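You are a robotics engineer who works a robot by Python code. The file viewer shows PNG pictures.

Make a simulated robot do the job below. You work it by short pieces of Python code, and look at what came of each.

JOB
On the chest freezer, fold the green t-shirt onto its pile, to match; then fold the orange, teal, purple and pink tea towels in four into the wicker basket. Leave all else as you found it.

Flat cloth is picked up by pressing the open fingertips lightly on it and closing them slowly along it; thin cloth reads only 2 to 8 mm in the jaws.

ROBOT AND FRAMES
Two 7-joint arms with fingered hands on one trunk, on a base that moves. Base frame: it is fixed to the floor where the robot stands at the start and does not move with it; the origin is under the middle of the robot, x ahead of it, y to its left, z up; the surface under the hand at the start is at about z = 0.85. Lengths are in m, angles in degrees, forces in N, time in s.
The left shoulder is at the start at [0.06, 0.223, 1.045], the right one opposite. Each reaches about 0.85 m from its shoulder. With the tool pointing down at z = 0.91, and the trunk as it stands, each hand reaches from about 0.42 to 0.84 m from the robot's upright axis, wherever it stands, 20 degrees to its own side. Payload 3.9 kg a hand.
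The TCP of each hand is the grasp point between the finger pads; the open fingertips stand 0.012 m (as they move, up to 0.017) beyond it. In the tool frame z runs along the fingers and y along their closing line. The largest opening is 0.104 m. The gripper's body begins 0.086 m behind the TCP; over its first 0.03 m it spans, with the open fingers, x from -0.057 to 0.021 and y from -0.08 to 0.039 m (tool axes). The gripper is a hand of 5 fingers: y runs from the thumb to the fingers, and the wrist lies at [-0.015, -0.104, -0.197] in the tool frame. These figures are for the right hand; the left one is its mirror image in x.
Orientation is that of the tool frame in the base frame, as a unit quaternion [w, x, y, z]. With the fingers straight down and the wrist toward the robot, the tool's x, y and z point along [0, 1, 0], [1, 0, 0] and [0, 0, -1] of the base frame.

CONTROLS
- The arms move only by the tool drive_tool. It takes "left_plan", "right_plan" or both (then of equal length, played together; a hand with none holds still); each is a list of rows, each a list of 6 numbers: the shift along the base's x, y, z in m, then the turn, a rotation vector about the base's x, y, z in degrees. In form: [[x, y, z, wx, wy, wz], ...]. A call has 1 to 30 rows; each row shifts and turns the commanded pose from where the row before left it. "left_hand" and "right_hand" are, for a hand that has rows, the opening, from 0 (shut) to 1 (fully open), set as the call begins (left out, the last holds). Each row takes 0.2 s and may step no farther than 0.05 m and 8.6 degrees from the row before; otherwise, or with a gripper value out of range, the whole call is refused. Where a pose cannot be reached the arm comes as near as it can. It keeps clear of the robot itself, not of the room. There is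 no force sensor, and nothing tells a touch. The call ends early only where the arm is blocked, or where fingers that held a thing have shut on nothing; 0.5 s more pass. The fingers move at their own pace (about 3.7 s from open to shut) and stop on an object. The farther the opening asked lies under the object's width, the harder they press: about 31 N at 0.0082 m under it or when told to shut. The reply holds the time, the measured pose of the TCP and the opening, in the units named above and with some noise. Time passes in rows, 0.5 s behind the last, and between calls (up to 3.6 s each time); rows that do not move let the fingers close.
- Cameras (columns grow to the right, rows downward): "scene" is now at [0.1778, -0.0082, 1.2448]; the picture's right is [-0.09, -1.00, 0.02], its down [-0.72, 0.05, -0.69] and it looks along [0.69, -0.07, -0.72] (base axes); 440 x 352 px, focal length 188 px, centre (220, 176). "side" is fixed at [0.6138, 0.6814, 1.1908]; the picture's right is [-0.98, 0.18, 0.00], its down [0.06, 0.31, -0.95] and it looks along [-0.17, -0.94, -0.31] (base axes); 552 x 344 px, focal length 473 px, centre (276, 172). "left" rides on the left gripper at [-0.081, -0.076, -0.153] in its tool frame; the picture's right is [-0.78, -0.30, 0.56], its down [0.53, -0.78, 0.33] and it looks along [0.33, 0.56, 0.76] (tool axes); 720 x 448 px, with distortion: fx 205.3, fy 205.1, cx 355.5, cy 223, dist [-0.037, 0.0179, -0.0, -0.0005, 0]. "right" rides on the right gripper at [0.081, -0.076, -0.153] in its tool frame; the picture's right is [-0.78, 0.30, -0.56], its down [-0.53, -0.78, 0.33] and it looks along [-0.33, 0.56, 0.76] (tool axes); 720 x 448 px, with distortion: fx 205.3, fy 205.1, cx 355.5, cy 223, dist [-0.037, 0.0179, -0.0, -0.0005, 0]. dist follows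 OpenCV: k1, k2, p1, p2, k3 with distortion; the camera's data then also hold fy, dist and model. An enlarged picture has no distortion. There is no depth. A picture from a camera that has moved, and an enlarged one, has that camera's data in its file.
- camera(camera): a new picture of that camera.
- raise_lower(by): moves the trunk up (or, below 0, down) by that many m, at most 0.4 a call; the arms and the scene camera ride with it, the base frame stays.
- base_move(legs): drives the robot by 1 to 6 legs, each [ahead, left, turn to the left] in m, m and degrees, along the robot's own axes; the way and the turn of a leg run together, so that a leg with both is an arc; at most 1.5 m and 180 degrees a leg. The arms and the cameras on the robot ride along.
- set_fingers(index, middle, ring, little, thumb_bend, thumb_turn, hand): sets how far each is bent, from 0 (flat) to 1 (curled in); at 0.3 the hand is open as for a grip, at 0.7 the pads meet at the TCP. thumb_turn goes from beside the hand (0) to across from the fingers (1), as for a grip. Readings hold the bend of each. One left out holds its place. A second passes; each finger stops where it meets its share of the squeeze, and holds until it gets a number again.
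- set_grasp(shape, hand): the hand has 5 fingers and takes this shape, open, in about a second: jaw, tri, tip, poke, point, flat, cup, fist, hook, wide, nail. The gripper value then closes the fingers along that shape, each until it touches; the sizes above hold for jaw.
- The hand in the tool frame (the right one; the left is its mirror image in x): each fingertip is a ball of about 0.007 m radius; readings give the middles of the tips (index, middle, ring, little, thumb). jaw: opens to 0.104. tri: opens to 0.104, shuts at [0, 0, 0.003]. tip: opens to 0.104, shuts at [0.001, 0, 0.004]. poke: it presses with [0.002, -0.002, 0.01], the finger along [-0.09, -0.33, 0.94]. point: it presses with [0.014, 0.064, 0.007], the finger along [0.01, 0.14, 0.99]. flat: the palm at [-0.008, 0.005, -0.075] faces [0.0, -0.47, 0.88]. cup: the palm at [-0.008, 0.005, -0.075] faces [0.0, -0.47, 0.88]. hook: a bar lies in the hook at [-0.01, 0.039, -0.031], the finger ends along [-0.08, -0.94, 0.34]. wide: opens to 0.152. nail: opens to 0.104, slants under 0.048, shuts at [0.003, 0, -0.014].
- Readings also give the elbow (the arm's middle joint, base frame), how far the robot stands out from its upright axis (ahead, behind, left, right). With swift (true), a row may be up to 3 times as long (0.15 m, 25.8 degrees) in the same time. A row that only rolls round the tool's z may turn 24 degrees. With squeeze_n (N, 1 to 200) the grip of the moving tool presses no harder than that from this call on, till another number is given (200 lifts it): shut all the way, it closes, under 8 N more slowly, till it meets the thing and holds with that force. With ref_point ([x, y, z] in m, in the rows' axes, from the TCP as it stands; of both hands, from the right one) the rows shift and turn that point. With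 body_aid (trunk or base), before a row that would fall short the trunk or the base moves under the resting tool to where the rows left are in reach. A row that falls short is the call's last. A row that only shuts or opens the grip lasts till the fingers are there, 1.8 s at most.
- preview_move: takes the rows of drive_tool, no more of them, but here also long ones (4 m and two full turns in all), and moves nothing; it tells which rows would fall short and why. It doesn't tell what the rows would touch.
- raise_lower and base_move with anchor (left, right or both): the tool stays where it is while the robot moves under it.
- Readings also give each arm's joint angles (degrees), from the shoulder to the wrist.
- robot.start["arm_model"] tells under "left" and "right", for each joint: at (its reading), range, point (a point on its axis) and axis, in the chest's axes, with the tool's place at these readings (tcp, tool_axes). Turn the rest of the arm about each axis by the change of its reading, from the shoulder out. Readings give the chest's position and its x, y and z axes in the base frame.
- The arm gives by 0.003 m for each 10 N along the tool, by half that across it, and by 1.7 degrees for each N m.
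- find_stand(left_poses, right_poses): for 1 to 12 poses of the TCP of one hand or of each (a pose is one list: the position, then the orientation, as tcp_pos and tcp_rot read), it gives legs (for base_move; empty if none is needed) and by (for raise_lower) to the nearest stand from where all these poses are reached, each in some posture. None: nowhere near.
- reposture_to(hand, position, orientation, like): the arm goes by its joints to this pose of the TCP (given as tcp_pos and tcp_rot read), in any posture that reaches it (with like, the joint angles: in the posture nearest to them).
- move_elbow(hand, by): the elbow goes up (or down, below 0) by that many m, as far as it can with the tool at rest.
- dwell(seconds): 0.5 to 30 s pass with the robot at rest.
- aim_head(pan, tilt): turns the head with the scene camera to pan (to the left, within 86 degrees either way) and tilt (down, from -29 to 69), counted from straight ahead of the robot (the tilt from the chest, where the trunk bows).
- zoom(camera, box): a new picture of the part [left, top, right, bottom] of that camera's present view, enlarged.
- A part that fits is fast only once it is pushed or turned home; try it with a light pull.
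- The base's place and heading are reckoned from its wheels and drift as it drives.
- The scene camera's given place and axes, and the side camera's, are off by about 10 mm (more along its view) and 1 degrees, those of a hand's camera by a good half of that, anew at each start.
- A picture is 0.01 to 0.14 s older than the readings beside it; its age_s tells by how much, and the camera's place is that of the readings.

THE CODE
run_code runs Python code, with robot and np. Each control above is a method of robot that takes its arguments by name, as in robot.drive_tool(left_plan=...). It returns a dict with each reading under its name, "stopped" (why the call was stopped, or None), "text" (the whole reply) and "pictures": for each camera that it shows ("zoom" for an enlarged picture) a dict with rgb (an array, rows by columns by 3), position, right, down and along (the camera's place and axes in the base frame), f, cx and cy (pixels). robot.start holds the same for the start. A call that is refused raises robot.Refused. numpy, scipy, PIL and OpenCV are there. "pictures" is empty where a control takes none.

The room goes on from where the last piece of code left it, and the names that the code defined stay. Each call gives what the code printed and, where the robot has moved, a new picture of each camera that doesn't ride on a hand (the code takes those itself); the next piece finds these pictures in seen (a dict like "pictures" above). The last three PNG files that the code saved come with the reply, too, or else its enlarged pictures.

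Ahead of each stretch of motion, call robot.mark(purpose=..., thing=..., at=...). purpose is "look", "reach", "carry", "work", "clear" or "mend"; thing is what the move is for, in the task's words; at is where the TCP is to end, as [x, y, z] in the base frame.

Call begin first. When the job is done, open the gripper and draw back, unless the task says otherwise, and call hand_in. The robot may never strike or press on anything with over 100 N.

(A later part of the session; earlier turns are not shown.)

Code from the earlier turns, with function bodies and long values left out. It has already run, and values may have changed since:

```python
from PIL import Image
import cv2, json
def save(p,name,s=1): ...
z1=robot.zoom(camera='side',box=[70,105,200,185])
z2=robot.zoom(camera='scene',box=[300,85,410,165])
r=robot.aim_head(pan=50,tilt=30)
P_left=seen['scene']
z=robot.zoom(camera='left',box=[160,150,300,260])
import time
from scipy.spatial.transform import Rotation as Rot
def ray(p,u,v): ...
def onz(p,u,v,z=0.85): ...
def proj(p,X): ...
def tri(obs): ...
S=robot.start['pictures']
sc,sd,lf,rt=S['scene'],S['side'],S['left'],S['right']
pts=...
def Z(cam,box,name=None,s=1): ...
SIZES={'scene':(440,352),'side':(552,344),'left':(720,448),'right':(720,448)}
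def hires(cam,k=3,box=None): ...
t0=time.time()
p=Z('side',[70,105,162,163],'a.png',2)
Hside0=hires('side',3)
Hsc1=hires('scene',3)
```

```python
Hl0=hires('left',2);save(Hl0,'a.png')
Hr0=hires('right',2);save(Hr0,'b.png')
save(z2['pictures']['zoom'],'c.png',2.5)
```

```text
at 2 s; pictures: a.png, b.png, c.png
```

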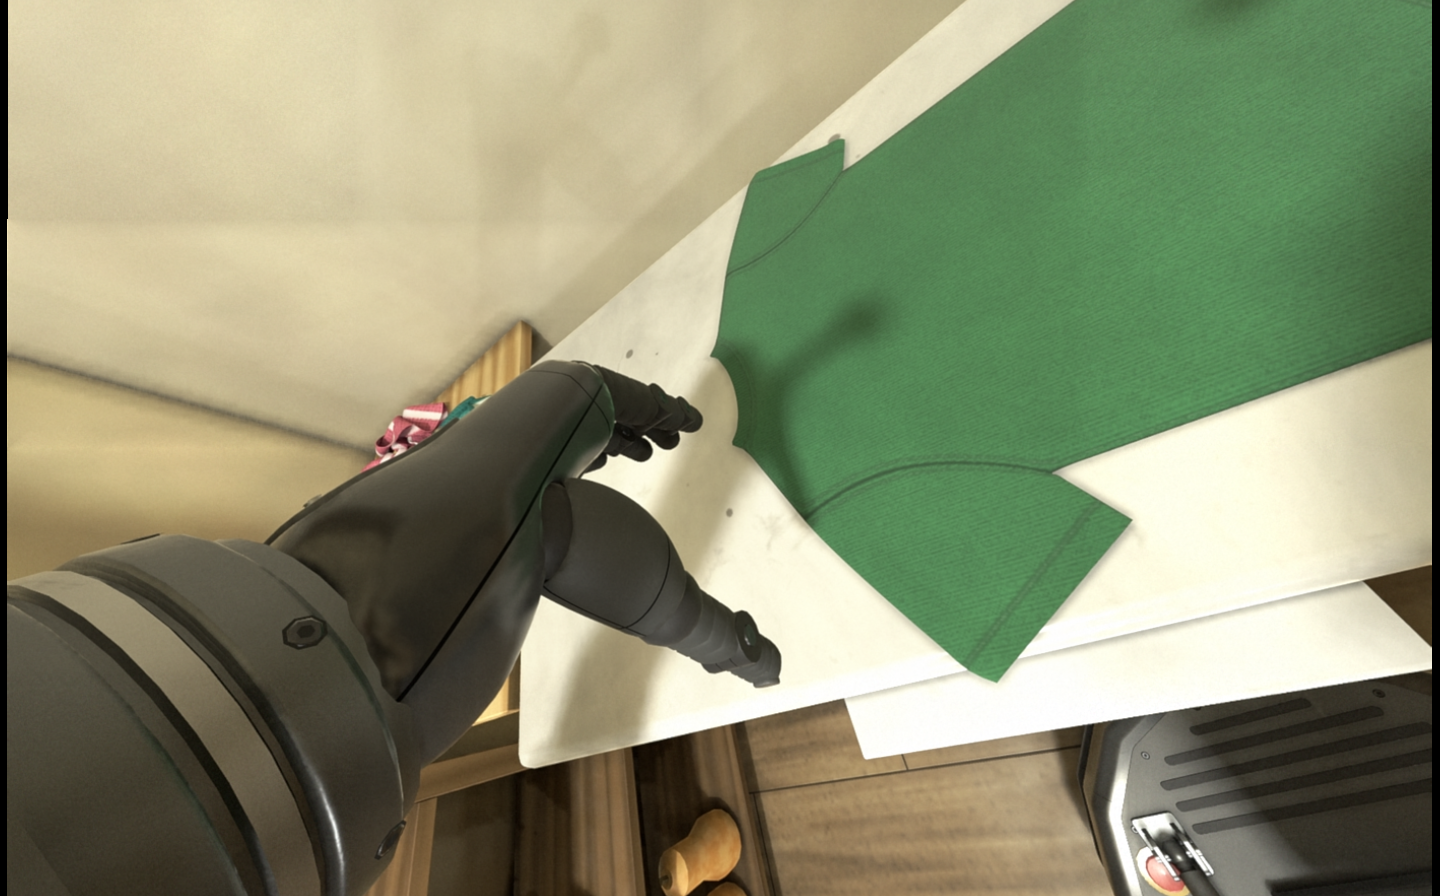

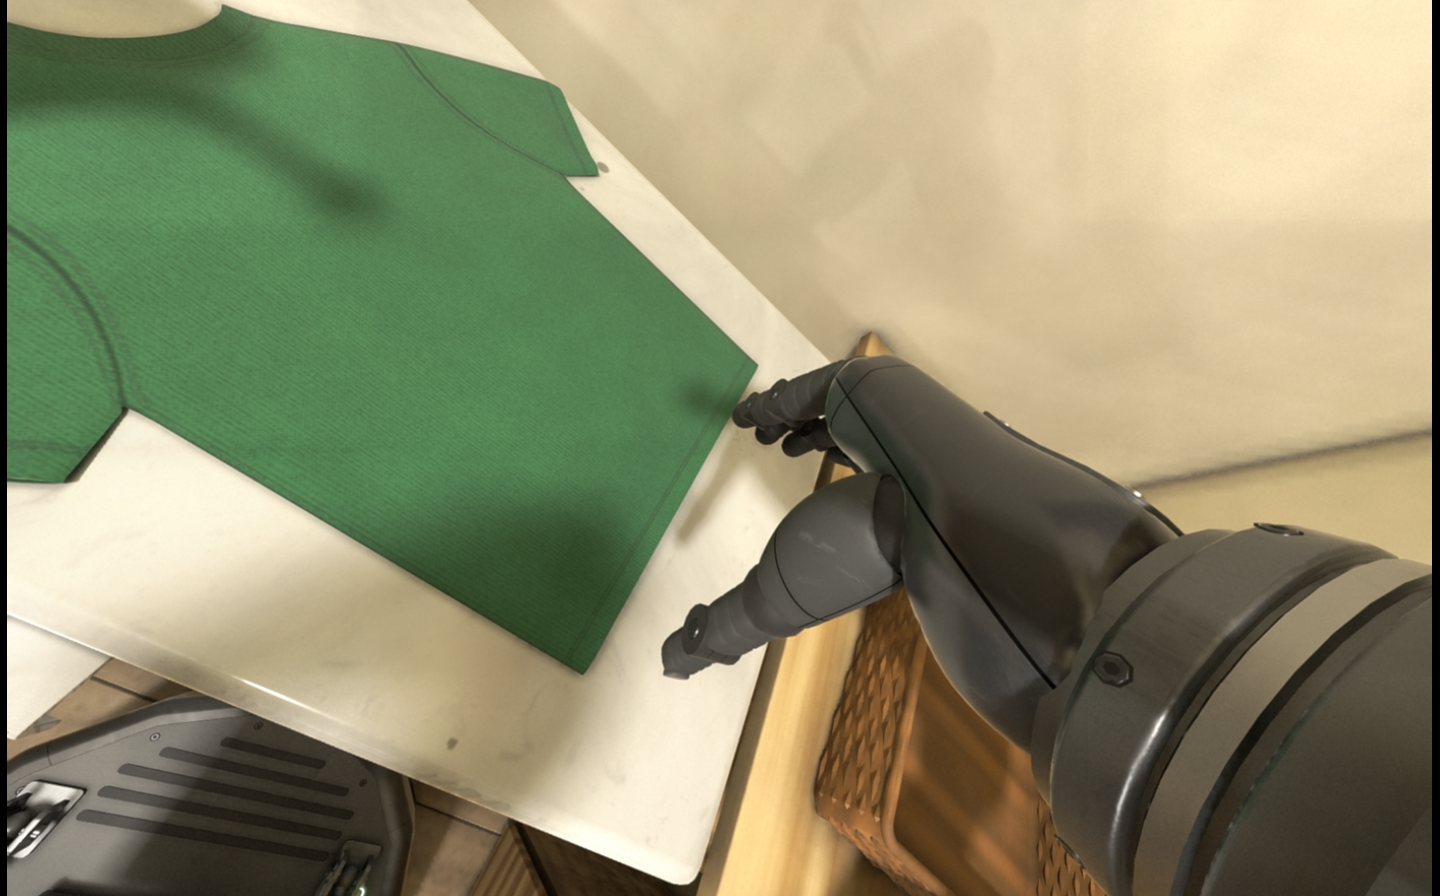

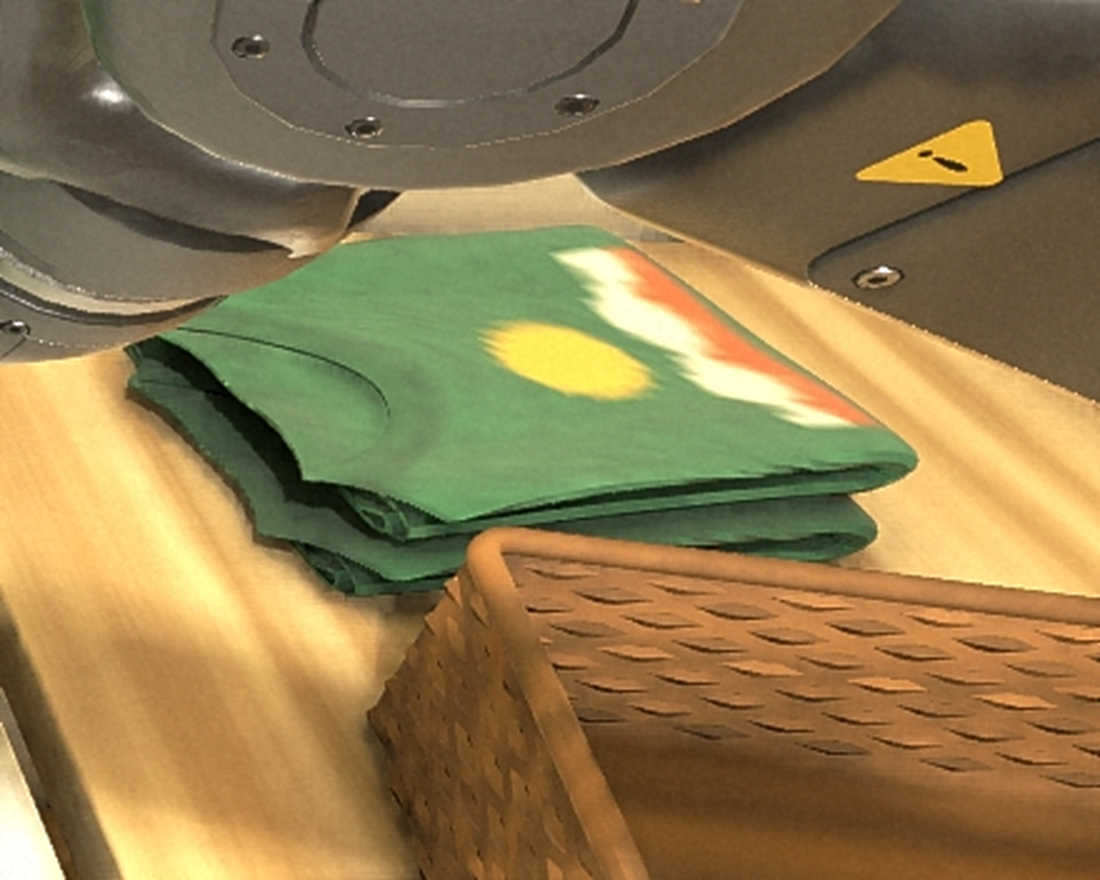

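```python
from scipy.optimize import least_squares
def Rq(q): return Rot.from_quat([q[1],q[2],q[3],q[0]])
def qR(R):
    q=R.as_quat();return [q[3],q[0],q[1],q[2]]
def tips(r,h):
    return np.array(r[h+'_tcp_pos'])+Rq(r[h+'_tcp_rot']).apply(np.array(r[h+'_fingertips']))
def adj(p,c):
    M=np.stack([p['right'],p['down'],p['along']],1)
    U,_,Vt=np.linalg.svd(M);M=U@Vt
    q=dict(p);q['position']=np.array(p['position'])+M@c[:3]
    M2=M@Rot.from_rotvec(c[3:]).as_matrix()
    q['right'],q['down'],q['along']=M2.T
    return q
def scaled(p,s):
    q=dict(p);q['f']=p['f']*s;q['cx']=p['cx']*s;q['cy']=p['cy']*s
    if 'fy' in p:q['fy']=p['fy']*s
    return q
sc25=scaled(sc,2.5)
OBS=[('side',Hside0,1.5,{'hemF':(392,598),'pitF':(245,813),'cuffFl':(173,791),'pitN':(973,802),'cuffNl':(1046,777),'cuffNt':(1214,884),'A':(132,807),'B':(1013,624),'shF':(187,1019),'shN':(960,1003),'Rth':(900,389),'Lth':(1217,655),'Rix':(703,399)}),
('scene',Hsc1,1.5,{'cuffNt':(846,766),'cuffNl':(1018,825),'pitN':(1027,777),'neckN':(910,566),'neckF':(977,523),'cuffFt':(1208,490),'cuffFl':(1294,556),'pitF':(1253,565),'A':(1291,546),'C':(851,583),'shN':(882,633),'shF':(1070,506),'Lth':(821,571),'Lix':(925,496)}),
('left',Hl0,1.5,{'cuffFl':(844,140),'pitF':(843,172),'cuffFt':(757,171),'neckF':(711,356),'neckN':(733,444),'shF':(726,275),'shN':(808,519),'pitN':(1054,472),'cuffNl':(1133,520),'cuffNt':(997,682),'C':(729,513),'A':(835,138),'Lth':(765,668),'Lix':(690,420)}),
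('right',Hr0,1.5,{'hemN':(584,674),'hemF':(758,366),'pitN':(128,408),'pitF':(566,177),'cuffFl':(599,176),'cuffFt':(560,88),'neckF':(222,5),'shF':(395,42),'A':(602,167),'B':(452,743),'cuffNl':(67,482),'Rth':(677,661),'Rix':(745,413)}),
('scene',sc25,2,{'hemN':(672,533),'hemF':(646,333),'pitN':(399,518),'pitF':(461,322),'cuffFl':(476,304),'cuffFt':(428,286),'cuffNl':(403,551),'cuffNt':(279,605),'neckN':(264,425),'neckF':(303,364),'shN':(261,486),'B':(629,588),'Rth':(688,417),'Lth':(123,472),'Lix':(207,361)})]
KN={'Rth':tips(robot.start,'right')[4],'Rix':tips(robot.start,'right')[0],'Lth':tips(robot.start,'left')[4],'Lix':tips(robot.start,'left')[0]}
names=sorted({k for o in OBS for k in o[3] if k not in KN})
cams=['scene','side','left','right']
X0={n:tri([(o[1],*o[3][n]) for o in OBS if n in o[3]])[0] for n in names}
def res(x,show=False):
    C={c:x[6*i:6*i+6] for i,c in enumerate(cams)};z0=x[24]
    X={n:x[25+3*i:28+3*i] for i,n in enumerate(names)};X.update(KN)
    R=[]
    for c,p,s,ob in OBS:
        q=adj(p,C[c])
        for n,uv in ob.items():
            e=proj(q,X[n])-uv
            sg=s if n not in KN else max(s,0.0012*p['f']/np.linalg.norm(X[n]-p['position']))
            R+=list(e/sg)
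            if show and np.abs(e).max()>3: print(c,n,e)
    for c in cams:
        k=1 if c in('scene','side') else .55
        R+=list(C[c][:3]/(0.008*k))+list(C[c][3:]/(np.radians(.8)*k))
    for n in names:
        R.append((X[n][2]-z0)/0.0005 if n in 'ABC' else (X[n][2]-z0-0.003)/0.002)
    return np.array(R)
x0=np.r_[np.zeros(24),0.85,np.concatenate([X0[n] for n in names])]
sol=least_squares(res,x0,loss='soft_l1');res(sol.x,True)
CAL={c:sol.x[6*i:6*i+6] for i,c in enumerate(cams)}
for c in cams: print(c,CAL[c][:3],np.degrees(CAL[c][3:]))
print('z0',sol.x[24],np.sqrt(np.linalg.inv(sol.jac.T@sol.jac)[24,24]))
SH={n:sol.x[25+3*i:28+3*i] for i,n in enumerate(names)}
for n in names: print(n,SH[n])
```

```text
side cuffNl [-4.5103  1.7948]
side Lth [4.9629 1.3668]
scene shF [-3.7306  0.8016]
left Lth [-1.0453 -4.4482]
right Rth [ 2.5986 -6.4173]
right Rix [-1.4124  4.6315]
scene [0.0065 0.0045 0.0053] [-1.0397 -0.062  -0.3989]
side [-0.006  -0.0004  0.0126] [-0.308   0.4803 -0.4263]
left [-0.0018 -0.0001  0.0037] [-0.0016  0.3864  0.2115]
right [-0.0046 -0.0011 -0.    ] [-1.007  -0.3297  0.2647]
z0 0.848788527061976 0.001223864782448389
A [0.8237 0.0396 0.8489]
B [ 0.3531 -0.1056  0.8488]
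C [0.5227 0.3011 0.8488]
cuffFl [0.8061 0.0359 0.8523]
cuffFt [0.8707 0.1144 0.8533]
cuffNl [0.4017 0.0921 0.8534]
cuffNt [0.3585 0.1897 0.8527]
hemF [ 0.7316 -0.2039  0.8514]
hemN [ 0.4038 -0.1578  0.8517]
neckF [0.6805 0.257  0.852 ]
neckN [0.5767 0.2719 0.8514]
pitF [0.7711 0.0561 0.8503]
pitN [0.4385 0.1028 0.8509]
shF [0.7632 0.2044 0.8511]
shN [0.4848 0.2435 0.8504]
at 2 s; pictures: none, as the robot has not moved
```

```python
def A(p,cam=None): return adj(p,CAL[cam or p['cam']])
zp=A(scaled(z2['pictures']['zoom'],2.5),'scene')
Hs=A(Hside0);s25=A(sc25,'scene');Hc=A(Hsc1);Hl=A(Hl0);Hr=A(Hr0)
zs=A(scaled(Z('side',[85,118,178,176],'a.png',2),2),'side')
zs1=A(z1['pictures']['zoom'],'side')
print('neck near',tri([(zp,302,479),(zs1,358,198)]))
print('neck far',tri([(zp,170,329),(zs1,170,210)]))
print('sun',tri([(zp,570,360),(zs1,264,138)]))
print('shoulder corner near',tri([(zp,452,521),(zs1,418,171)]))
print('fold corner near',tri([(zp,912,452),(zs1,392,100)]))
print('fold corner far',tri([(zp,597,229),(zs1,118,114)]))
print('basket rim far-left',tri([(zp,490,540),(Hs,576,403)]))
print('basket bottom far-left',tri([(zp,370,712),(Hs,578,484)]))
print('basket rim near-left',tri([(s25,938,503),(Hs,886,411),(Hr,890,838)]))
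print('basket bottom near-left',tri([(s25,905,543),(Hs,884,492),(Hr,818,810)]))
for zz in (0.83,0.85):
  print(zz)
  print('shelf R',onz(Hs,93,541,zz),onz(Hs,284,387,zz),onz(Hs,953,380,zz),onz(s25,886,681,zz),onz(Hr,872,333,zz),onz(s25,724,295,zz))
print('shelf far corner',tri([(Hs,93,541),(Hr,872,333),(s25,724,295)]))
print('freezer',onz(Hs,272,547),onz(Hr,697,880),onz(s25,838,618),onz(Hc,593,522),onz(Hl,523,764),onz(Hl,962,0),onz(Hl,540,357),onz(Hr,470,0),onz(Hr,830,360))
print('left shelf far corner',tri([(Hl,523,321),(s25,190,240)]),onz(Hl,523,321),onz(s25,190,240),onz(Hc,616,498),onz(Hl,378,448),onz(Hc,553,452),onz(Hl,519,704))
print('orange',onz(Hc,660,432,.86),'teal',onz(Hc,728,385,.86),'pink',onz(Hl,410,425,.87))
print('base front',onz(s25,535,808,0.3),onz(s25,535,808,0.2),tri([(s25,535,808),(Hr,290,690)]))
print('handle',tri([(Hl,864,758),(s25,168,648),(Hc,741,722)]),tri([(Hs,1165,762),(s25,458,658),(Hc,1022,1032)]))
print('freezer foot',onz(s25,655,769,0),onz(s25,248,755,0),onz(Hc,675,832,0))
print('rack foot',onz(Hc,618,753,0),onz(Hc,430,865,0.05))
```

```text
neck near (array([ 0.6991, -0.4425,  0.8784]), [[-0.4, 1.0], [-0.3, -0.5]])
neck far (array([ 0.7995, -0.4403,  0.8772]), [[-1.1, 2.9], [-0.9, -1.8]])
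sun (array([ 0.7621, -0.5746,  0.8826]), [[-1.1, 2.4], [-0.6, -1.3]])
shoulder corner near (array([ 0.6668, -0.4763,  0.8831]), [[0.3, -0.7], [0.2, 0.3]])
fold corner near (array([ 0.6887, -0.651 ,  0.8873]), [[-2.8, 5.3], [-1.2, -2.5]])
fold corner far (array([ 0.8577, -0.643 ,  0.8843]), [[-0.4, 0.8], [-0.2, -0.4]])
basket rim far-left (array([ 0.6094, -0.438 ,  0.917 ]), [[-0.3, 0.8], [-0.1, -0.3]])
basket bottom far-left (array([ 0.6107, -0.4349,  0.8507]), [[0.4, -0.9], [0.2, 0.3]])
basket rim near-left (array([ 0.3774, -0.3644,  0.9215]), [[4.1, -2.3], [-2.2, -1.8], [-8.4, 0.5]])
basket bottom near-left (array([ 0.3752, -0.3738,  0.8541]), [[2.4, 1.0], [-2.0, -2.7], [-4.4, -1.7]])
0.83
shelf R [ 0.9692 -0.4134  0.83  ] [ 0.9155 -0.9114  0.83  ] [ 0.1876 -0.8403  0.83  ] [ 0.2685 -0.3035  0.83  ] [ 0.9896 -0.3927  0.83  ] [ 0.8562 -0.3674  0.83  ]
0.85
shelf R [ 0.9495 -0.3528  0.85  ] [ 0.8988 -0.823   0.85  ] [ 0.2117 -0.7558  0.85  ] [ 0.264  -0.2893  0.85  ] [ 0.9524 -0.3713  0.85  ] [ 0.8229 -0.3501  0.85  ]
shelf far corner (array([ 0.9556, -0.3955,  0.82  ]), [[14.6, 19.8], [-6.0, 17.8], [-4.6, -24.3]])
freezer [ 0.824 -0.32   0.85 ] [ 0.3214 -0.2836  0.85  ] [ 0.314  -0.2763  0.85  ] [0.4077 0.5886 0.85  ] [0.4142 0.584  0.85  ] [ 0.8515 -0.1138  0.85  ] [0.9084 0.5037 0.85  ] [0.8833 0.2171 0.85  ] [ 0.8299 -0.3021  0.85  ]
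left shelf far corner (array([1.0263, 0.5317, 0.856 ]), [[-1.8, -1.6], [0.7, 2.2]]) [1.0311 0.5352 0.85  ] [1.0485 0.5451 0.85  ] [0.4577 0.6079 0.85  ] [1.0992 1.0406 0.85  ] [0.4689 0.7836 0.85  ] [0.4639 0.5864 0.85  ]
orange [0.5967 0.6816 0.86  ] teal [0.7706 0.7119 0.86  ] pink [1.0175 0.8516 0.87  ]
base front [ 0.2515 -0.0158  0.3   ] [ 0.2594 -0.0159  0.2   ] (array([0.2608, 0.0055, 0.2953]), [[-13.8, -5.8], [12.2, 12.3]])
handle (array([0.3418, 0.2832, 0.8253]), [[1.3, -0.1], [1.1, -2.8], [-2.4, 0.8]]) (array([0.313 , 0.0424, 0.8272]), [[3.2, 1.7], [0.0, 0.0], [3.5, -0.7]])
freezer foot [ 0.3215 -0.281   0.    ] [0.4163 0.6038 0.    ] [0.4175 0.593  0.    ]
rack foot [0.439  0.8289 0.    ] [-0.0099  0.8771  0.05  ]
at 2 s; pictures: a.png
```

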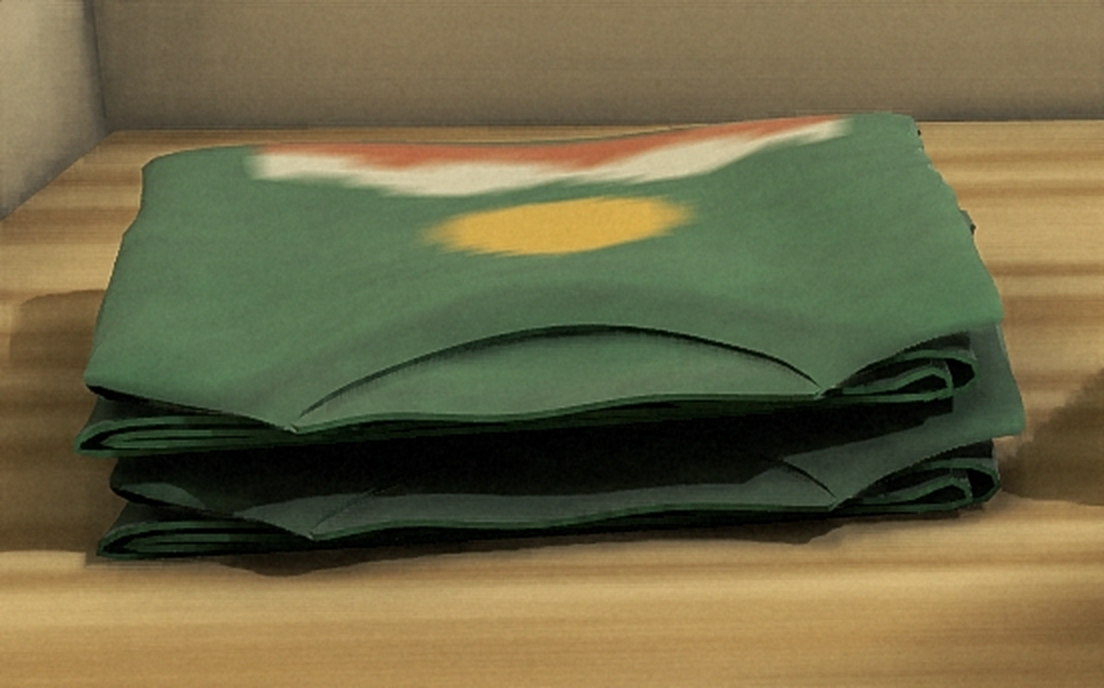

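```python
def ortho(p,xr,yr,z=0.852,ppm=1500,grid=0.05,name=None,marks=(),polys=()):
    """top view: up = +x, left = +y"""
    H=int((xr[1]-xr[0])*ppm);W=int((yr[1]-yr[0])*ppm)
    cc,rr=np.meshgrid(np.arange(W),np.arange(H))
    X=np.stack([xr[1]-rr/ppm,yr[1]-cc/ppm,np.full(rr.shape,z)],-1)
    uv=proj(p,X).astype(np.float32)
    bad=((X-p['position'])@p['along'])<0.02;uv[bad]=-10
    im=cv2.remap(np.ascontiguousarray(p['rgb'],np.uint8),uv[...,0],uv[...,1],cv2.INTER_LINEAR)
    px=lambda q:(int(round((yr[1]-q[1])*ppm)),int(round((xr[1]-q[0])*ppm)))
    if grid:
        ov=im.copy()
        xs=np.arange(np.ceil(xr[0]/grid-1e-6)*grid,xr[1],grid);ys=np.arange(np.ceil(yr[0]/grid-1e-6)*grid,yr[1],grid)
        for x in xs: cv2.line(ov,px((x,yr[0])),px((x,yr[1])),(0,0,255),1)
        for y in ys: cv2.line(ov,px((xr[0],y)),px((xr[1],y)),(0,0,255),1)
        im=cv2.addWeighted(im,.7,ov,.3,0)
        for x in xs: cv2.putText(im,'%.2f'%x,(2,px((x,0))[1]-2),0,.42,(255,0,0),1,cv2.LINE_AA)
        for y in ys: cv2.putText(im,'%.2f'%y,(px((0,y))[0]+2,H-4),0,.42,(255,0,0),1,cv2.LINE_AA)
    for m in marks: cv2.circle(im,px(m),5,(255,0,255),2)
    for pl in polys: cv2.polylines(im,[np.array([px(q) for q in pl],np.int32)],False,(255,255,0),1,cv2.LINE_AA)
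    if name: Image.fromarray(im).save(name)
    return im
def cat(ims,name,axis=1):
    Image.fromarray(np.concatenate(ims,axis)).save(name)
cat([ortho(zp,(0.6,0.92),(-0.7,-0.38),0.882,2000),ortho(zs,(0.6,0.92),(-0.7,-0.38),0.882,2000)],'a.png')
_=ortho(s25,(0.2,1.05),(-0.8,0.6),0.852,1000,0.1,'b.png',marks=SH.values())
for h,poses in (('left',[[0.85,0.12,0.86,0,.707,.707,0]]),('right',[[0.72,-0.19,0.86,0,.707,.707,0]]),('right',[[0.76,-0.55,0.9,0,.707,.707,0]])):
    print(robot.find_stand(**{h+'_poses':poses})['text'])
print(robot.preview_move(left_plan=[[0.39,-0.12,-0.125,0,0,0]],right_plan=[[0.24,-0.04,-0.13,0,0,0]]))
```

```text
legs: [[0.075, 0.15, 0.0], [0.0, 0.0, -30.0]]
by: -0.1
legs: [[0.0, 0.0, 15.0]]
by: 0.0
legs: None
by: None
{'stopped': None, 'text': 'left hand would fall short: row 1 (row 1: the arm is stretched; short by 0.058 m and 0.0 degrees; no clear posture reaches the last pose from here; it does with the base 0.1 m ahead and 0.0 to the left; with body_aid the robot looks for a place from which the rows are in reach)\nleft fingertips at the last pose, as now bent (base frame): [[0.902, 0.121, 0.862], [0.903, 0.138, 0.861], [0.904, 0.155, 0.865], [0.901, 0.17, 0.884], [0.785, 0.127, 0.863]]\nright fingertips at the last pose, as now bent (base frame): [[0.776, -0.176, 0.862], [0.777, -0.193, 0.861], [0.777, -0.21, 0.865], [0.775, -0.225, 0.884], [0.659, -0.182, 0.863]]', 'left hand would fall short': 'row 1 (row 1: the arm is stretched; short by 0.058 m and 0.0 degrees; no clear posture reaches the last pose from here; it does with the base 0.1 m ahead and 0.0 to the left; with body_aid the robot looks for a place from which the rows are in reach)', 'left fingertips at the last pose, as now bent (base frame)': [[0.902, 0.121, 0.862], [0.903, 0.138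, 0.861], [0.904, 0.155, 0.865], [0.901, 0.17, 0.884], [0.785, 0.127, 0.863]], 'right fingertips at the last pose, as now bent (base frame)': [[0.776, -0.176, 0.862], [0.777, -0.193, 0.861], [0.777, -0.21, 0.865], [0.775, -0.225, 0.884], [0.659, -0.182, 0.863]], 'pictures': {}}
at 2 s; pictures: scene, side, a.png, b.png
```

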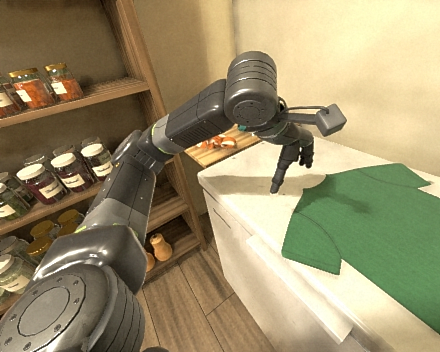

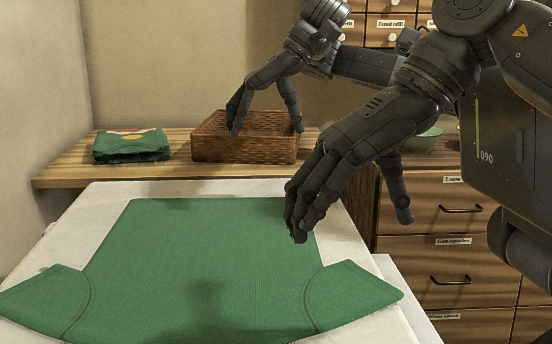

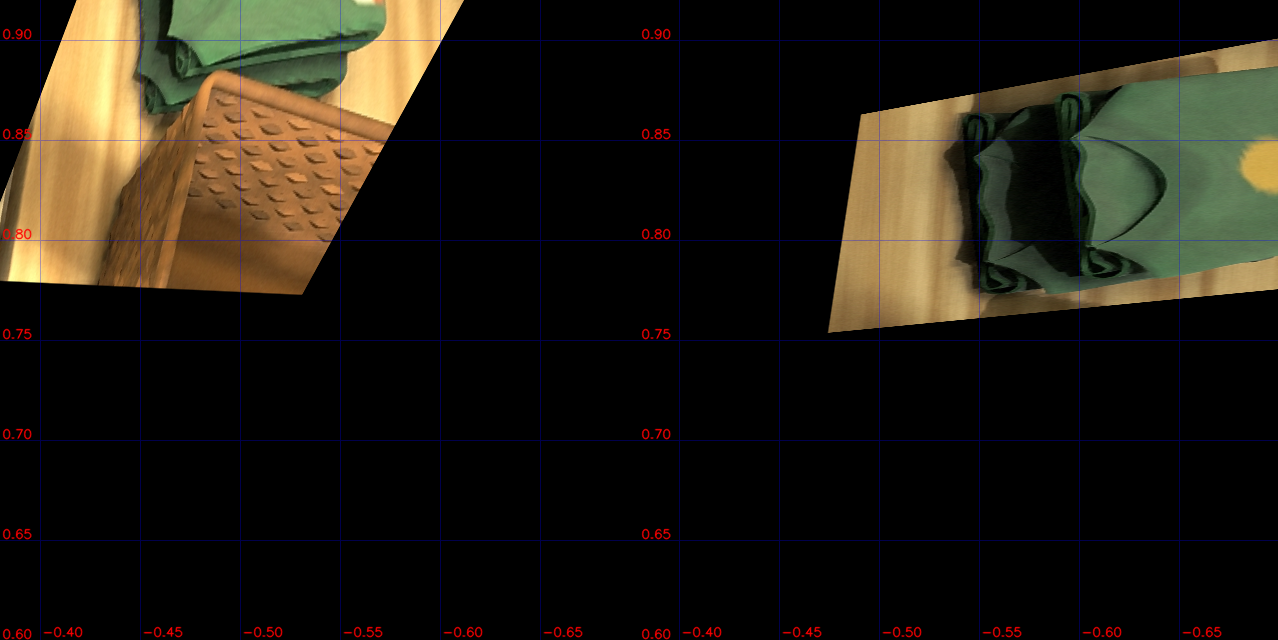

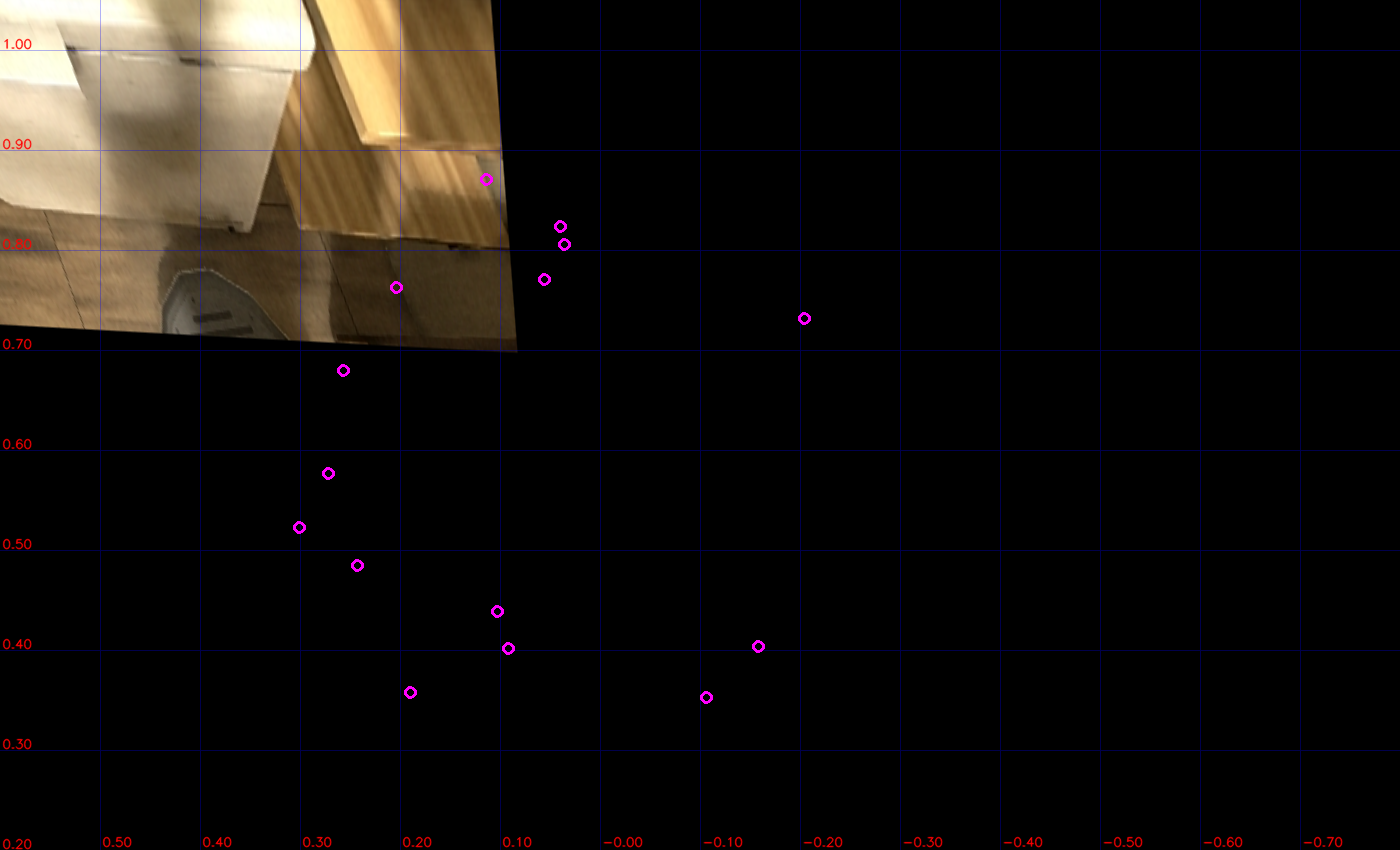

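```python
def scaled(p,s):
    q=dict(p);q['f']=p['f']*s;q['cx']=p['cx']*s;q['cy']=p['cy']*s
    if 'fy' in p:q['fy']=p['fy']*s
    q['rgb']=cv2.resize(np.asarray(p['rgb'],np.uint8),None,fx=s,fy=s,interpolation=cv2.INTER_CUBIC)
    return q
zp=A(scaled(z2['pictures']['zoom'],2.5),'scene');s25=A(scaled(sc,2.5),'scene')
zs=A(scaled(Z('side',[85,118,178,176]),2),'side')
cat([ortho(zp,(0.6,0.92),(-0.7,-0.38),0.882,2000),ortho(zs,(0.6,0.92),(-0.7,-0.38),0.882,2000)],'a.png')
_=ortho(s25,(0.2,1.05),(-0.8,0.6),0.852,1000,0.1,'b.png',marks=SH.values())
```

```text
at 2 s; pictures: a.png, b.png
```

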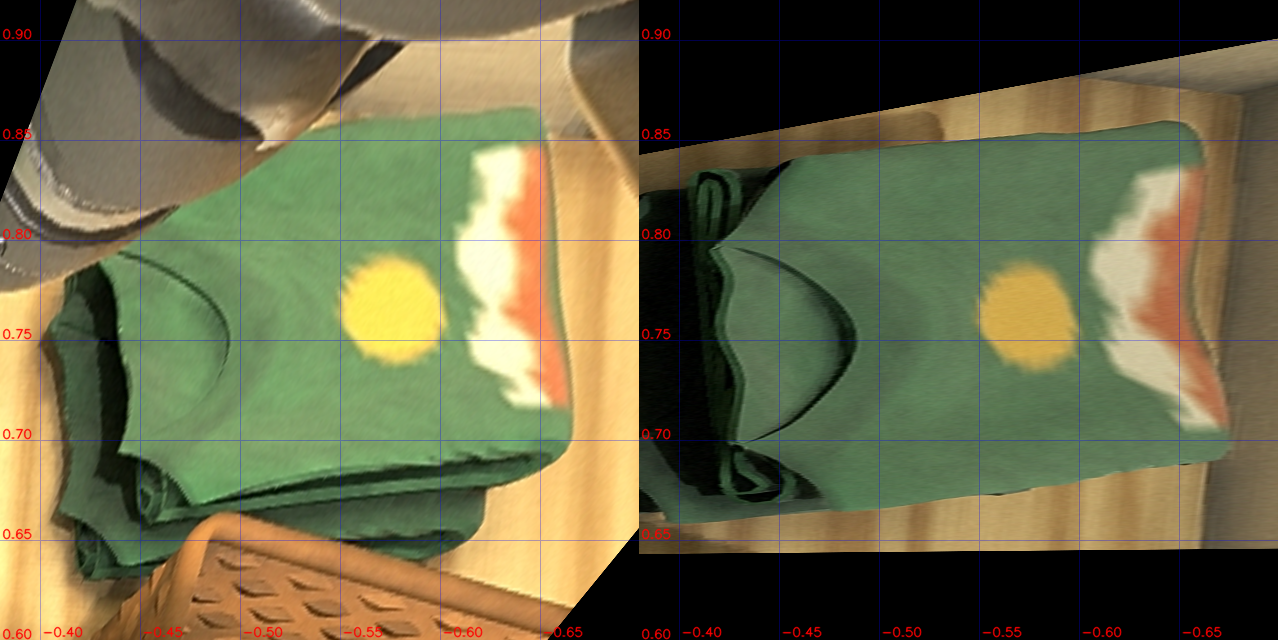

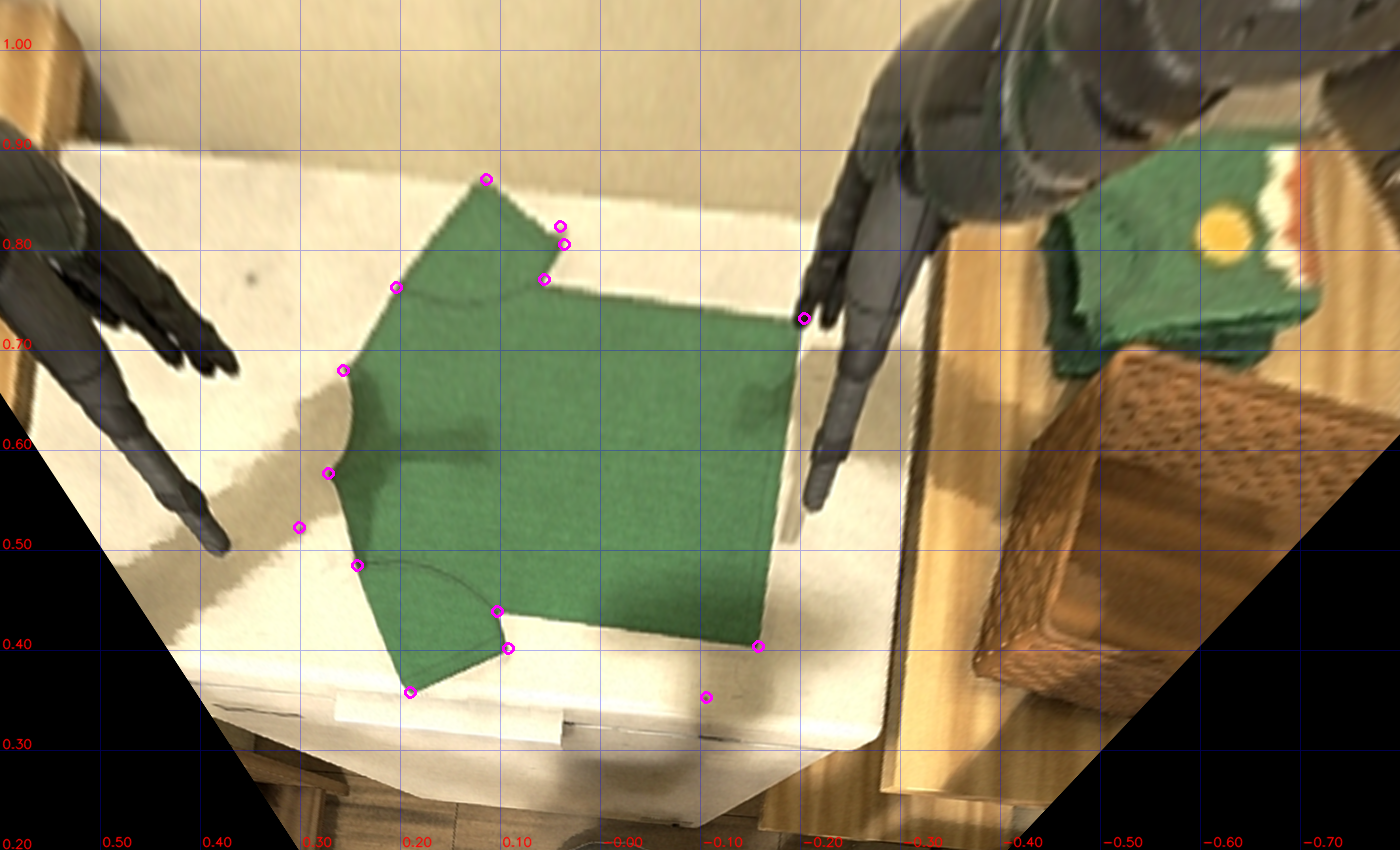

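```python
AM=robot.start['arm_model']
def _rot(a,t):
    K=np.array([[0,-a[2],a[1]],[a[2],0,-a[0]],[-a[1],a[0],0]]);return np.eye(3)+np.sin(t)*K+(1-np.cos(t))*K@K
for h in AM:
    m=AM[h];m['ax']=np.array(m['axis']);m['ax']/=np.linalg.norm(m['ax'],axis=1)[:,None];m['pt']=np.array(m['point']);m['lim']=np.array(m['range'])
    U,_,Vt=np.linalg.svd(np.array(m['tool_axes']).T);m['R0']=U@Vt
def fk(h,q):
    m=AM[h];R=np.eye(3);t=np.zeros(3);P=[];Ax=[]
    for i in range(7):
        P.append(R@m['pt'][i]+t);Ax.append(R@m['ax'][i])
        Ri=_rot(m['ax'][i],np.radians(q[i]-m['at'][i]))
        t=t+R@(m['pt'][i]-Ri@m['pt'][i]);R=R@Ri
    return R@np.array(m['tcp'])+t,R@m['R0'],np.array(P),np.array(Ax)
def chest(r): return np.array(r['chest position']),np.array(r['chest axes']).T
def ik(h,pos,R,q0,ch,it=60):
    cp,cR=ch;p=cR.T@(np.array(pos)-cp);Rt=cR.T@R.as_matrix();q=np.array(q0,float);lim=AM[h]['lim']
    mid=lim.mean(1);half=(lim[:,1]-lim[:,0])/2
    for k in range(it):
        x,Rc,P,Ax=fk(h,q)
        e=np.r_[p-x,0.25*Rot.from_matrix(Rt@Rc.T).as_rotvec()]
        J=np.r_[np.cross(Ax,x-P).T,0.25*Ax.T]
        s=(q-mid)/half;w=1/(1+30*s**8)
        Ji=(w[:,None]*J.T)@np.linalg.inv((J*w)@J.T+2e-5*np.eye(6))
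        dq=Ji@e
        if k<it-12: dq+=(np.eye(7)-Ji@J)@(-0.08*s**5)
        n=np.abs(dq).max()
        if n>0.3:dq*=0.3/n
        q=np.clip(q+np.degrees(dq),lim[:,0]+1,lim[:,1]-1)
    x,Rc,P,Ax=fk(h,q)
    return q,np.linalg.norm(p-x),np.degrees(Rot.from_matrix(Rt@Rc.T).magnitude()),(cR@P.T).T+cp
R0=Rot.from_matrix(np.array([[0,1,0],[1,0,0],[0,0,-1.]]).T)
def ori(yaw=0,pitch=0,roll=0):
    """yaw: heading of thumb->fingers; pitch>0: fingers point forward (wrist lower); roll about the closing line"""
    return Rot.from_euler('z',yaw,degrees=True)*Rot.from_euler('y',-pitch,degrees=True)*Rot.from_euler('x',roll,degrees=True)*R0
ST=robot.start
ch=chest(ST)
for h,pos,yaw in [('left',[.825,.105,.86],-8),('left',[.775,.105,.86],-8),('left',[.775,.105,.86],-30),('left',[.41,.17,.86],-8),('left',[.36,.17,.86],-8),('left',[.36,.17,.86],-50),('right',[.72,-.18,.86],-8),('right',[.37,-.18,.86],-8),('right',[.37,-.18,.86],30),('right',[.42,-.15,.86],-8)]:
    q,e,a,P=ik(h,pos,ori(yaw),ST[h+'_joint angles'],ch)
    cur=np.array(ST[h+'_tcp_pos'])
    pr=robot.preview_move(**{h+'_plan':[list(np.array(pos)-cur)+[0,0,yaw]]})['text'].split('\n')[0]
    print(h,pos,yaw,q.round(),round(e,3),round(a,1),P[3],'\n   ',pr[:260])
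```

```text
left [0.825, 0.105, 0.86] -8 [ 97.   1. -71.  20.  63. -54.  12.] 0.033 3.0 [0.3878 0.2117 1.0331] 
    left hand would fall short: row 1 (row 1: the arm is stretched; short by 0.041 m and 1.0 degrees; the last pose is in reach with the trunk moved by -0.15 m; with body_aid the robot looks for a place from which the rows are in reach)
left [0.775, 0.105, 0.86] -8 [ 94.   3. -57.  29.  49. -63.  14.] 0.0 0.0 [0.3871 0.2253 1.0189] 
    every row is in reach
left [0.775, 0.105, 0.86] -30 [ 99.  -2. -47.   7.  63. -59. -26.] 0.002 0.4 [0.387  0.1957 1.0512] 
    every row is in reach
left [0.41, 0.17, 0.86] -8 [100.  59. -86. 141.  57. -82.  75.] 0.0 0.0 [0.2435 0.4951 1.0447] 
    every row is in reach
left [0.36, 0.17, 0.86] -8 [104.  62. -91. 143.  57. -84.  82.] 0.048 7.7 [0.2291 0.504  1.0572] 
    left hand would fall short: row 1 (row 1: joint 4 at its end (1 is at the shoulder); short by 0.057 m and 3.0 degrees; the last pose is in reach with the trunk moved by 0.1 m; with body_aid the robot looks for a place from which the rows are in reach)
left [0.36, 0.17, 0.86] -50 [ 61.  67. -44. 141.  78. -72.  18.] 0.0 0.0 [0.1769 0.5202 0.9695] 
    every row is in reach
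right [0.72, -0.18, 0.86] -8 [ 106.   26.  -99.   64. -112.   62. -127.] 0.0 0.0 [ 0.3623 -0.3476  1.0721] 
    every row is in reach
right [0.37, -0.18, 0.86] -8 [ 119.   55. -106.  143. -121.   88.  -77.] 0.036 5.9 [ 0.2535 -0.4811  1.1051] 
    right hand would fall short: row 1 (row 1: joint 4 at its end (1 is at the shoulder); short by 0.035 m and 1.0 degrees; the last pose is in reach with the trunk moved by 0.1 m; with body_aid the robot looks for a place from which the rows are in reach)
right [0.37, -0.18, 0.86] 30 [  94.   72.  -80.  143. -114.   67. -132.] 0.014 2.1 [ 0.1803 -0.5282  1.0355] 
    right hand would fall short: row 1 (row 1: joint 4 at its end (1 is at the shoulder); short by 0.012 m and 2.0 degrees; the last pose is in reach with the trunk moved by 0.05 m; with body_aid the robot looks for a place from which the rows are in reach)
right [0.42, -0.15, 0.86] -8 [ 117.   47. -106.  138. -121.   86.  -78.] 0.0 0.0 [ 0.29   -0.4476  1.111 ] 
    every row is in reach
at 2 s; pictures: scene, side
```

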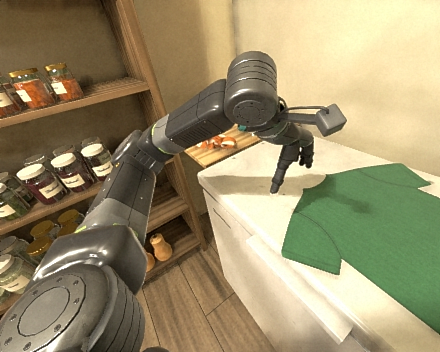

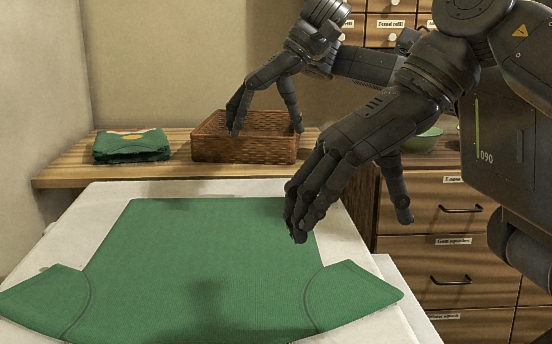

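```python
from scipy.interpolate import PchipInterpolator,CubicSpline
from scipy.spatial.transform import Slerp
HN=('left','right')
CMD={h:(np.array(ST[h+'_tcp_pos']),R0) for h in HN}
LAST=dict(r)
TIPLOG=[]
def ypr(R):
    e=(R*R0.inv()).as_euler('ZYX',degrees=True);return np.array([e[0],-e[1],e[2]])
def upd(r,sync=(),quiet=False):
    global LAST
    if 'left_tcp_pos' in r: LAST=r
    for h in sync: CMD[h]=(np.array(r[h+'_tcp_pos']),Rq(r[h+'_tcp_rot']))
    if r.get('stopped'): print('STOPPED:',r['stopped'])
    extra=[l for l in r['text'].split('\n') if l.split(':')[0] not in ST]
    if extra: print('INFO:',extra)
    for h in HN: TIPLOG.append((h,r[h+'_shape'],r[h+'_gripper_width'],np.array(r[h+'_fingertips']),r[h+'_bend']))
    if not quiet: status()
    return r
def status():
    r=LAST
    for h in HN:
        p=np.array(r[h+'_tcp_pos'])
        print(h[0].upper(),p,'err mm',((p-CMD[h][0])*1e3).round(1),'ypr',ypr(Rq(r[h+'_tcp_rot'])).round(1),'w',r[h+'_gripper_width'],'tipz',(tips(r,h)[[0,1,4],2]-0.007),'q',np.round(r[h+'_joint angles']).astype(int).tolist())
    print('t',r['t'],'base',r['robot x, y, heading'],'chest',r['chest position'],'bow',round(np.degrees(np.arcsin(-r['chest axes'][0][2])),1))
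def path(W,v=0.2,w=38,n=None,ease=True,start=None):
    """W: {hand:[(pos,R),...]} equal lengths -> {hand:[poses per row]}"""
    start=start or CMD
    P={h:np.array([start[h][0]]+[np.array(a[0],float) for a in W[h]]) for h in W}
    Rs={h:[start[h][1]] for h in W}
    for h in W:
        for a in W[h]: Rs[h].append(a[1] if a[1] is not None else Rs[h][-1])
    m=len(next(iter(P.values())))
    dt=np.array([max(max(np.linalg.norm(P[h][i+1]-P[h][i])/v,np.degrees((Rs[h][i+1]*Rs[h][i].inv()).magnitude())/w) for h in W) for i in range(m-1)])+1e-4
    T=np.r_[0,np.cumsum(dt)]
    N=n or max(1,int(np.ceil(T[-1]/0.2))+(1 if ease else 0))
    while True:
        st=np.ones(N)
        if ease and N>=3: st[0]=st[-1]=0.5
        ts=np.minimum(np.r_[0,np.cumsum(st)]/st.sum()*T[-1],T[-1])
        out={};ok=True
        for h in W:
            pp=PchipInterpolator(T,P[h])(ts);rr=Slerp(T,Rot.concatenate(Rs[h]))(ts)
            if np.linalg.norm(np.diff(pp,axis=0),axis=1).max()>0.0495 or np.degrees((rr[1:]*rr[:-1].inv()).magnitude()).max()>8.5: ok=False
            out[h]=[(pp[i],rr[i]) for i in range(1,N+1)]
        if ok: return out
        N+=1
def rows(h,poses,start=None):
    p,R=start or CMD[h];o=[]
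    for q,Q in poses:
        o.append([float(x) for x in np.r_[q-p,np.degrees((Q*R.inv()).as_rotvec())]]);p,R=q,Q
    return o
def sim(PP,ch=None,q0=None,verbose=True):
    ch=ch or chest(LAST);res={}
    for h in PP:
        q=(q0 or {}).get(h,LAST[h+'_joint angles']);worst=0;mm=999;wi=None
        for i,(p,R) in enumerate(PP[h]):
            q,e,a,P=ik(h,p,R,q,ch,it=25)
            if e+a*.002>worst: worst=e+a*.002;wi=i
            mg=np.minimum(q-AM[h]['lim'][:,0],AM[h]['lim'][:,1]-q)
            if mg.min()<mm: mm=mg.min();mj=(i,int(mg.argmin())+1)
        res[h]=q
        if verbose: print(h,'rows',len(PP[h]),'worst',round(worst,4),'at',wi,'margin',round(mm),mj,'end q',q.round(),'elbow',P[3].round(2))
    return res
def prev(PP):
    n=len(next(iter(PP.values())));k=int(np.ceil(n/30))
    idx=sorted(set(list(range(k-1,n,k))+[n-1]))
    t=robot.preview_move(**{h+'_plan':rows(h,[PP[h][i] for i in idx]) for h in PP})['text']
    t='\n'.join(l[:330] for l in t.split('\n') if 'fingertips at' not in l);print('PREVIEW',t);return 'every row is in reach' in t
def play(PP,L=None,R=None,quiet=False,**kw):
    n=len(next(iter(PP.values())))
    for a in range(0,n,30):
        args={h+'_plan':rows(h,PP[h][a:a+30]) for h in PP}
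        if a==0:
            if L is not None: args['left_hand']=L
            if R is not None: args['right_hand']=R
        r=robot.drive_tool(**args,**kw)
        for h in PP: CMD[h]=PP[h][min(a+30,n)-1]
        bad=bool(r.get('stopped'))
        upd(r,sync=list(PP) if bad else (),quiet=quiet or a+30<n)
        if bad: 
            status();raise RuntimeError('stopped')
    return r
def go(left=None,right=None,L=None,R=None,v=0.2,w=38,n=None,ease=True,check=True,quiet=False,**kw):
    W={h:x for h,x in (('left',left),('right',right)) if x is not None}
    PP=path(W,v,w,n,ease)
    if check:
        t=robot.preview_move(**{h+'_plan':rows(h,PP[h][:30]) for h in PP})['text']
        if 'every row is in reach' not in t: print(t[:700]);raise RuntimeError('reach')
    return play(PP,L,R,quiet,**kw)
def mark(p,t,at): robot.mark(purpose=p,thing=t,at=[round(float(x),3) for x in at])
def hd(a): return np.array([np.cos(np.radians(a)),np.sin(np.radians(a)),0])
def V(x,y,z=0): return np.array([x,y,z],float)
UP=V(0,0,1)
O=V(0.5677,-0.1808);sA=hd(-7.8);aA=hd(82.2)
def sh(s,a,z=0): return O+s*sA+a*aA+z*UP
def unsh(p): return np.array([(p-O)@sA,(p-O)@aA])
for n in names: print(n,unsh(SH[n]))
gL=V(0.400,0.173,0.89);gR=SH['hemN']*[1,1,0]+hd(37)*0.032+0.89*UP
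PP=path({'left':[(gL,ori(-25))],'right':[(gR,ori(30))]});qq=sim(PP);prev(PP)
print(unsh(gL),unsh(gR))
for h,p,y in [('left',sh(.03,.32,.87),5),('right',sh(-.03,.03,.87),-40)]:
    print(ik(h,p,ori(y),qq[h],ch)[:3])
```

```text
A [0.2237 0.2531]
B [-0.2229  0.0454]
C [-0.11    0.4713]
cuffFl [0.2068 0.2471]
cuffFt [0.2601 0.3335]
cuffNl [-0.2015  0.2478]
cuffNt [-0.2576  0.3387]
hemF [ 0.1655 -0.0006]
hemN [-0.1655  0.0006]
neckF [0.0523 0.4491]
neckN [-0.0525  0.4497]
pitF [0.1694 0.2623]
pitN [-0.1665  0.2635]
shF [0.1415 0.4081]
shN [-0.1398  0.4091]
left rows 5 worst 0.0 at 4 margin 4 (4, 4) end q [100.  66. -80. 140.  70. -73.  52.] elbow [0.21 0.51 1.05]
right rows 5 worst 0.0 at 3 margin 11 (4, 4) end q [ 111.   58.  -93.  133. -109.   65. -129.] elbow [ 0.25 -0.49  1.08]
PREVIEW every row is in reach
[-0.2142  0.3278] [-0.1428  0.0231]
(array([100.6702,  31.4436, -86.9873,  87.3455,  57.537 , -75.8176,  64.1545]), np.float64(1.3947004136484323e-16), np.float64(1.0636890489407464e-14))
(array([ 121.0471,   28.2825, -112.2628,  105.2709, -108.8785,   89.543 ,  -63.7453]), np.float64(1.1775693440128312e-16), np.float64(2.3160575124576472e-14))
at 2 s; pictures: scene, side
```

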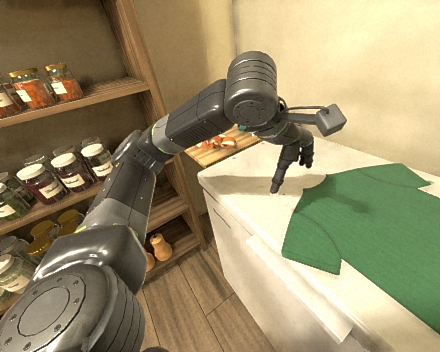

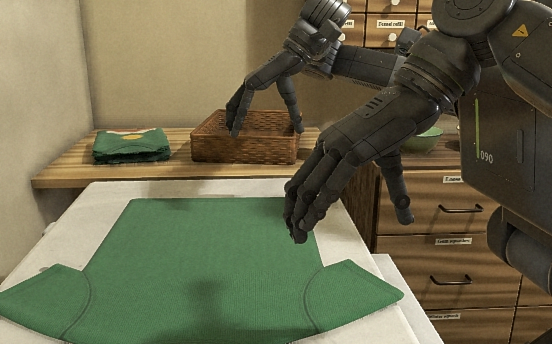

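```python
gL[2]=gR[2]=0.878
mark('reach','green t-shirt',gL)
upd(robot.aim_head(pan=2,tilt=42),quiet=True)
go(left=[(gL+V(0.01,0.015,0.04),ori(-20)),(gL,ori(-25))],right=[(gR+V(0.01,0,0.04),ori(24)),(gR,ori(30))],L=0.3,R=0.3,n=11)
for h in HN: print(np.array(LAST[h+'_fingertips']),LAST[h+'_bend'])
def handpic(h,name=None,s=1):
    box=[250,130,570,400] if h=='left' else [150,130,470,400]
    p=Z(h,box,name,s);p['cam']=h;return A(p)
pl=handpic('left','a.png',1.3);pr=handpic('right','b.png',1.3)
```

```text
INFO: ["left joints allow a turn about the tool's z of: [220.0, -110.0]", "right joints allow a turn about the tool's z of: [330.0, -20.0]"]
L [0.3994 0.1725 0.8792] err mm [-0.6 -0.5  1.2] ypr [-25.1  -0.1   0.1] w 0.031 tipz [0.868  0.8679 0.8696] q [81, 63, -60, 140, 66, -80, 49]
R [ 0.4287 -0.1388  0.8791] err mm [-0.7 -0.3  1.1] ypr [30.  -0.4 -0.1] w 0.0322 tipz [0.8686 0.8679 0.87  ] q [93, 57, -75, 133, -113, 74, -132]
t 6.7 base [-0.0015, -0.0002, 0.0] chest [0.0218, 0.0001, 1.0514] bow 10.1
[[-0.0056  0.0224  0.0042]
 [ 0.0108  0.0233  0.0043]
 [ 0.0264  0.0229 -0.0002]
 [ 0.042   0.0251 -0.0126]
 [-0.0001 -0.0231  0.0026]] [0.58, 0.58, 0.58, 0.58, 0.58, 1.0]
[[ 0.0064  0.0226  0.0034]
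 [-0.0112  0.0226  0.0041]
 [-0.027   0.0227  0.0001]
 [-0.0424  0.0248 -0.0118]
 [-0.0002 -0.0236  0.0022]] [0.58, 0.58, 0.58, 0.58, 0.58, 1.0]
at 7 s; pictures: scene, side, a.png, b.png
```

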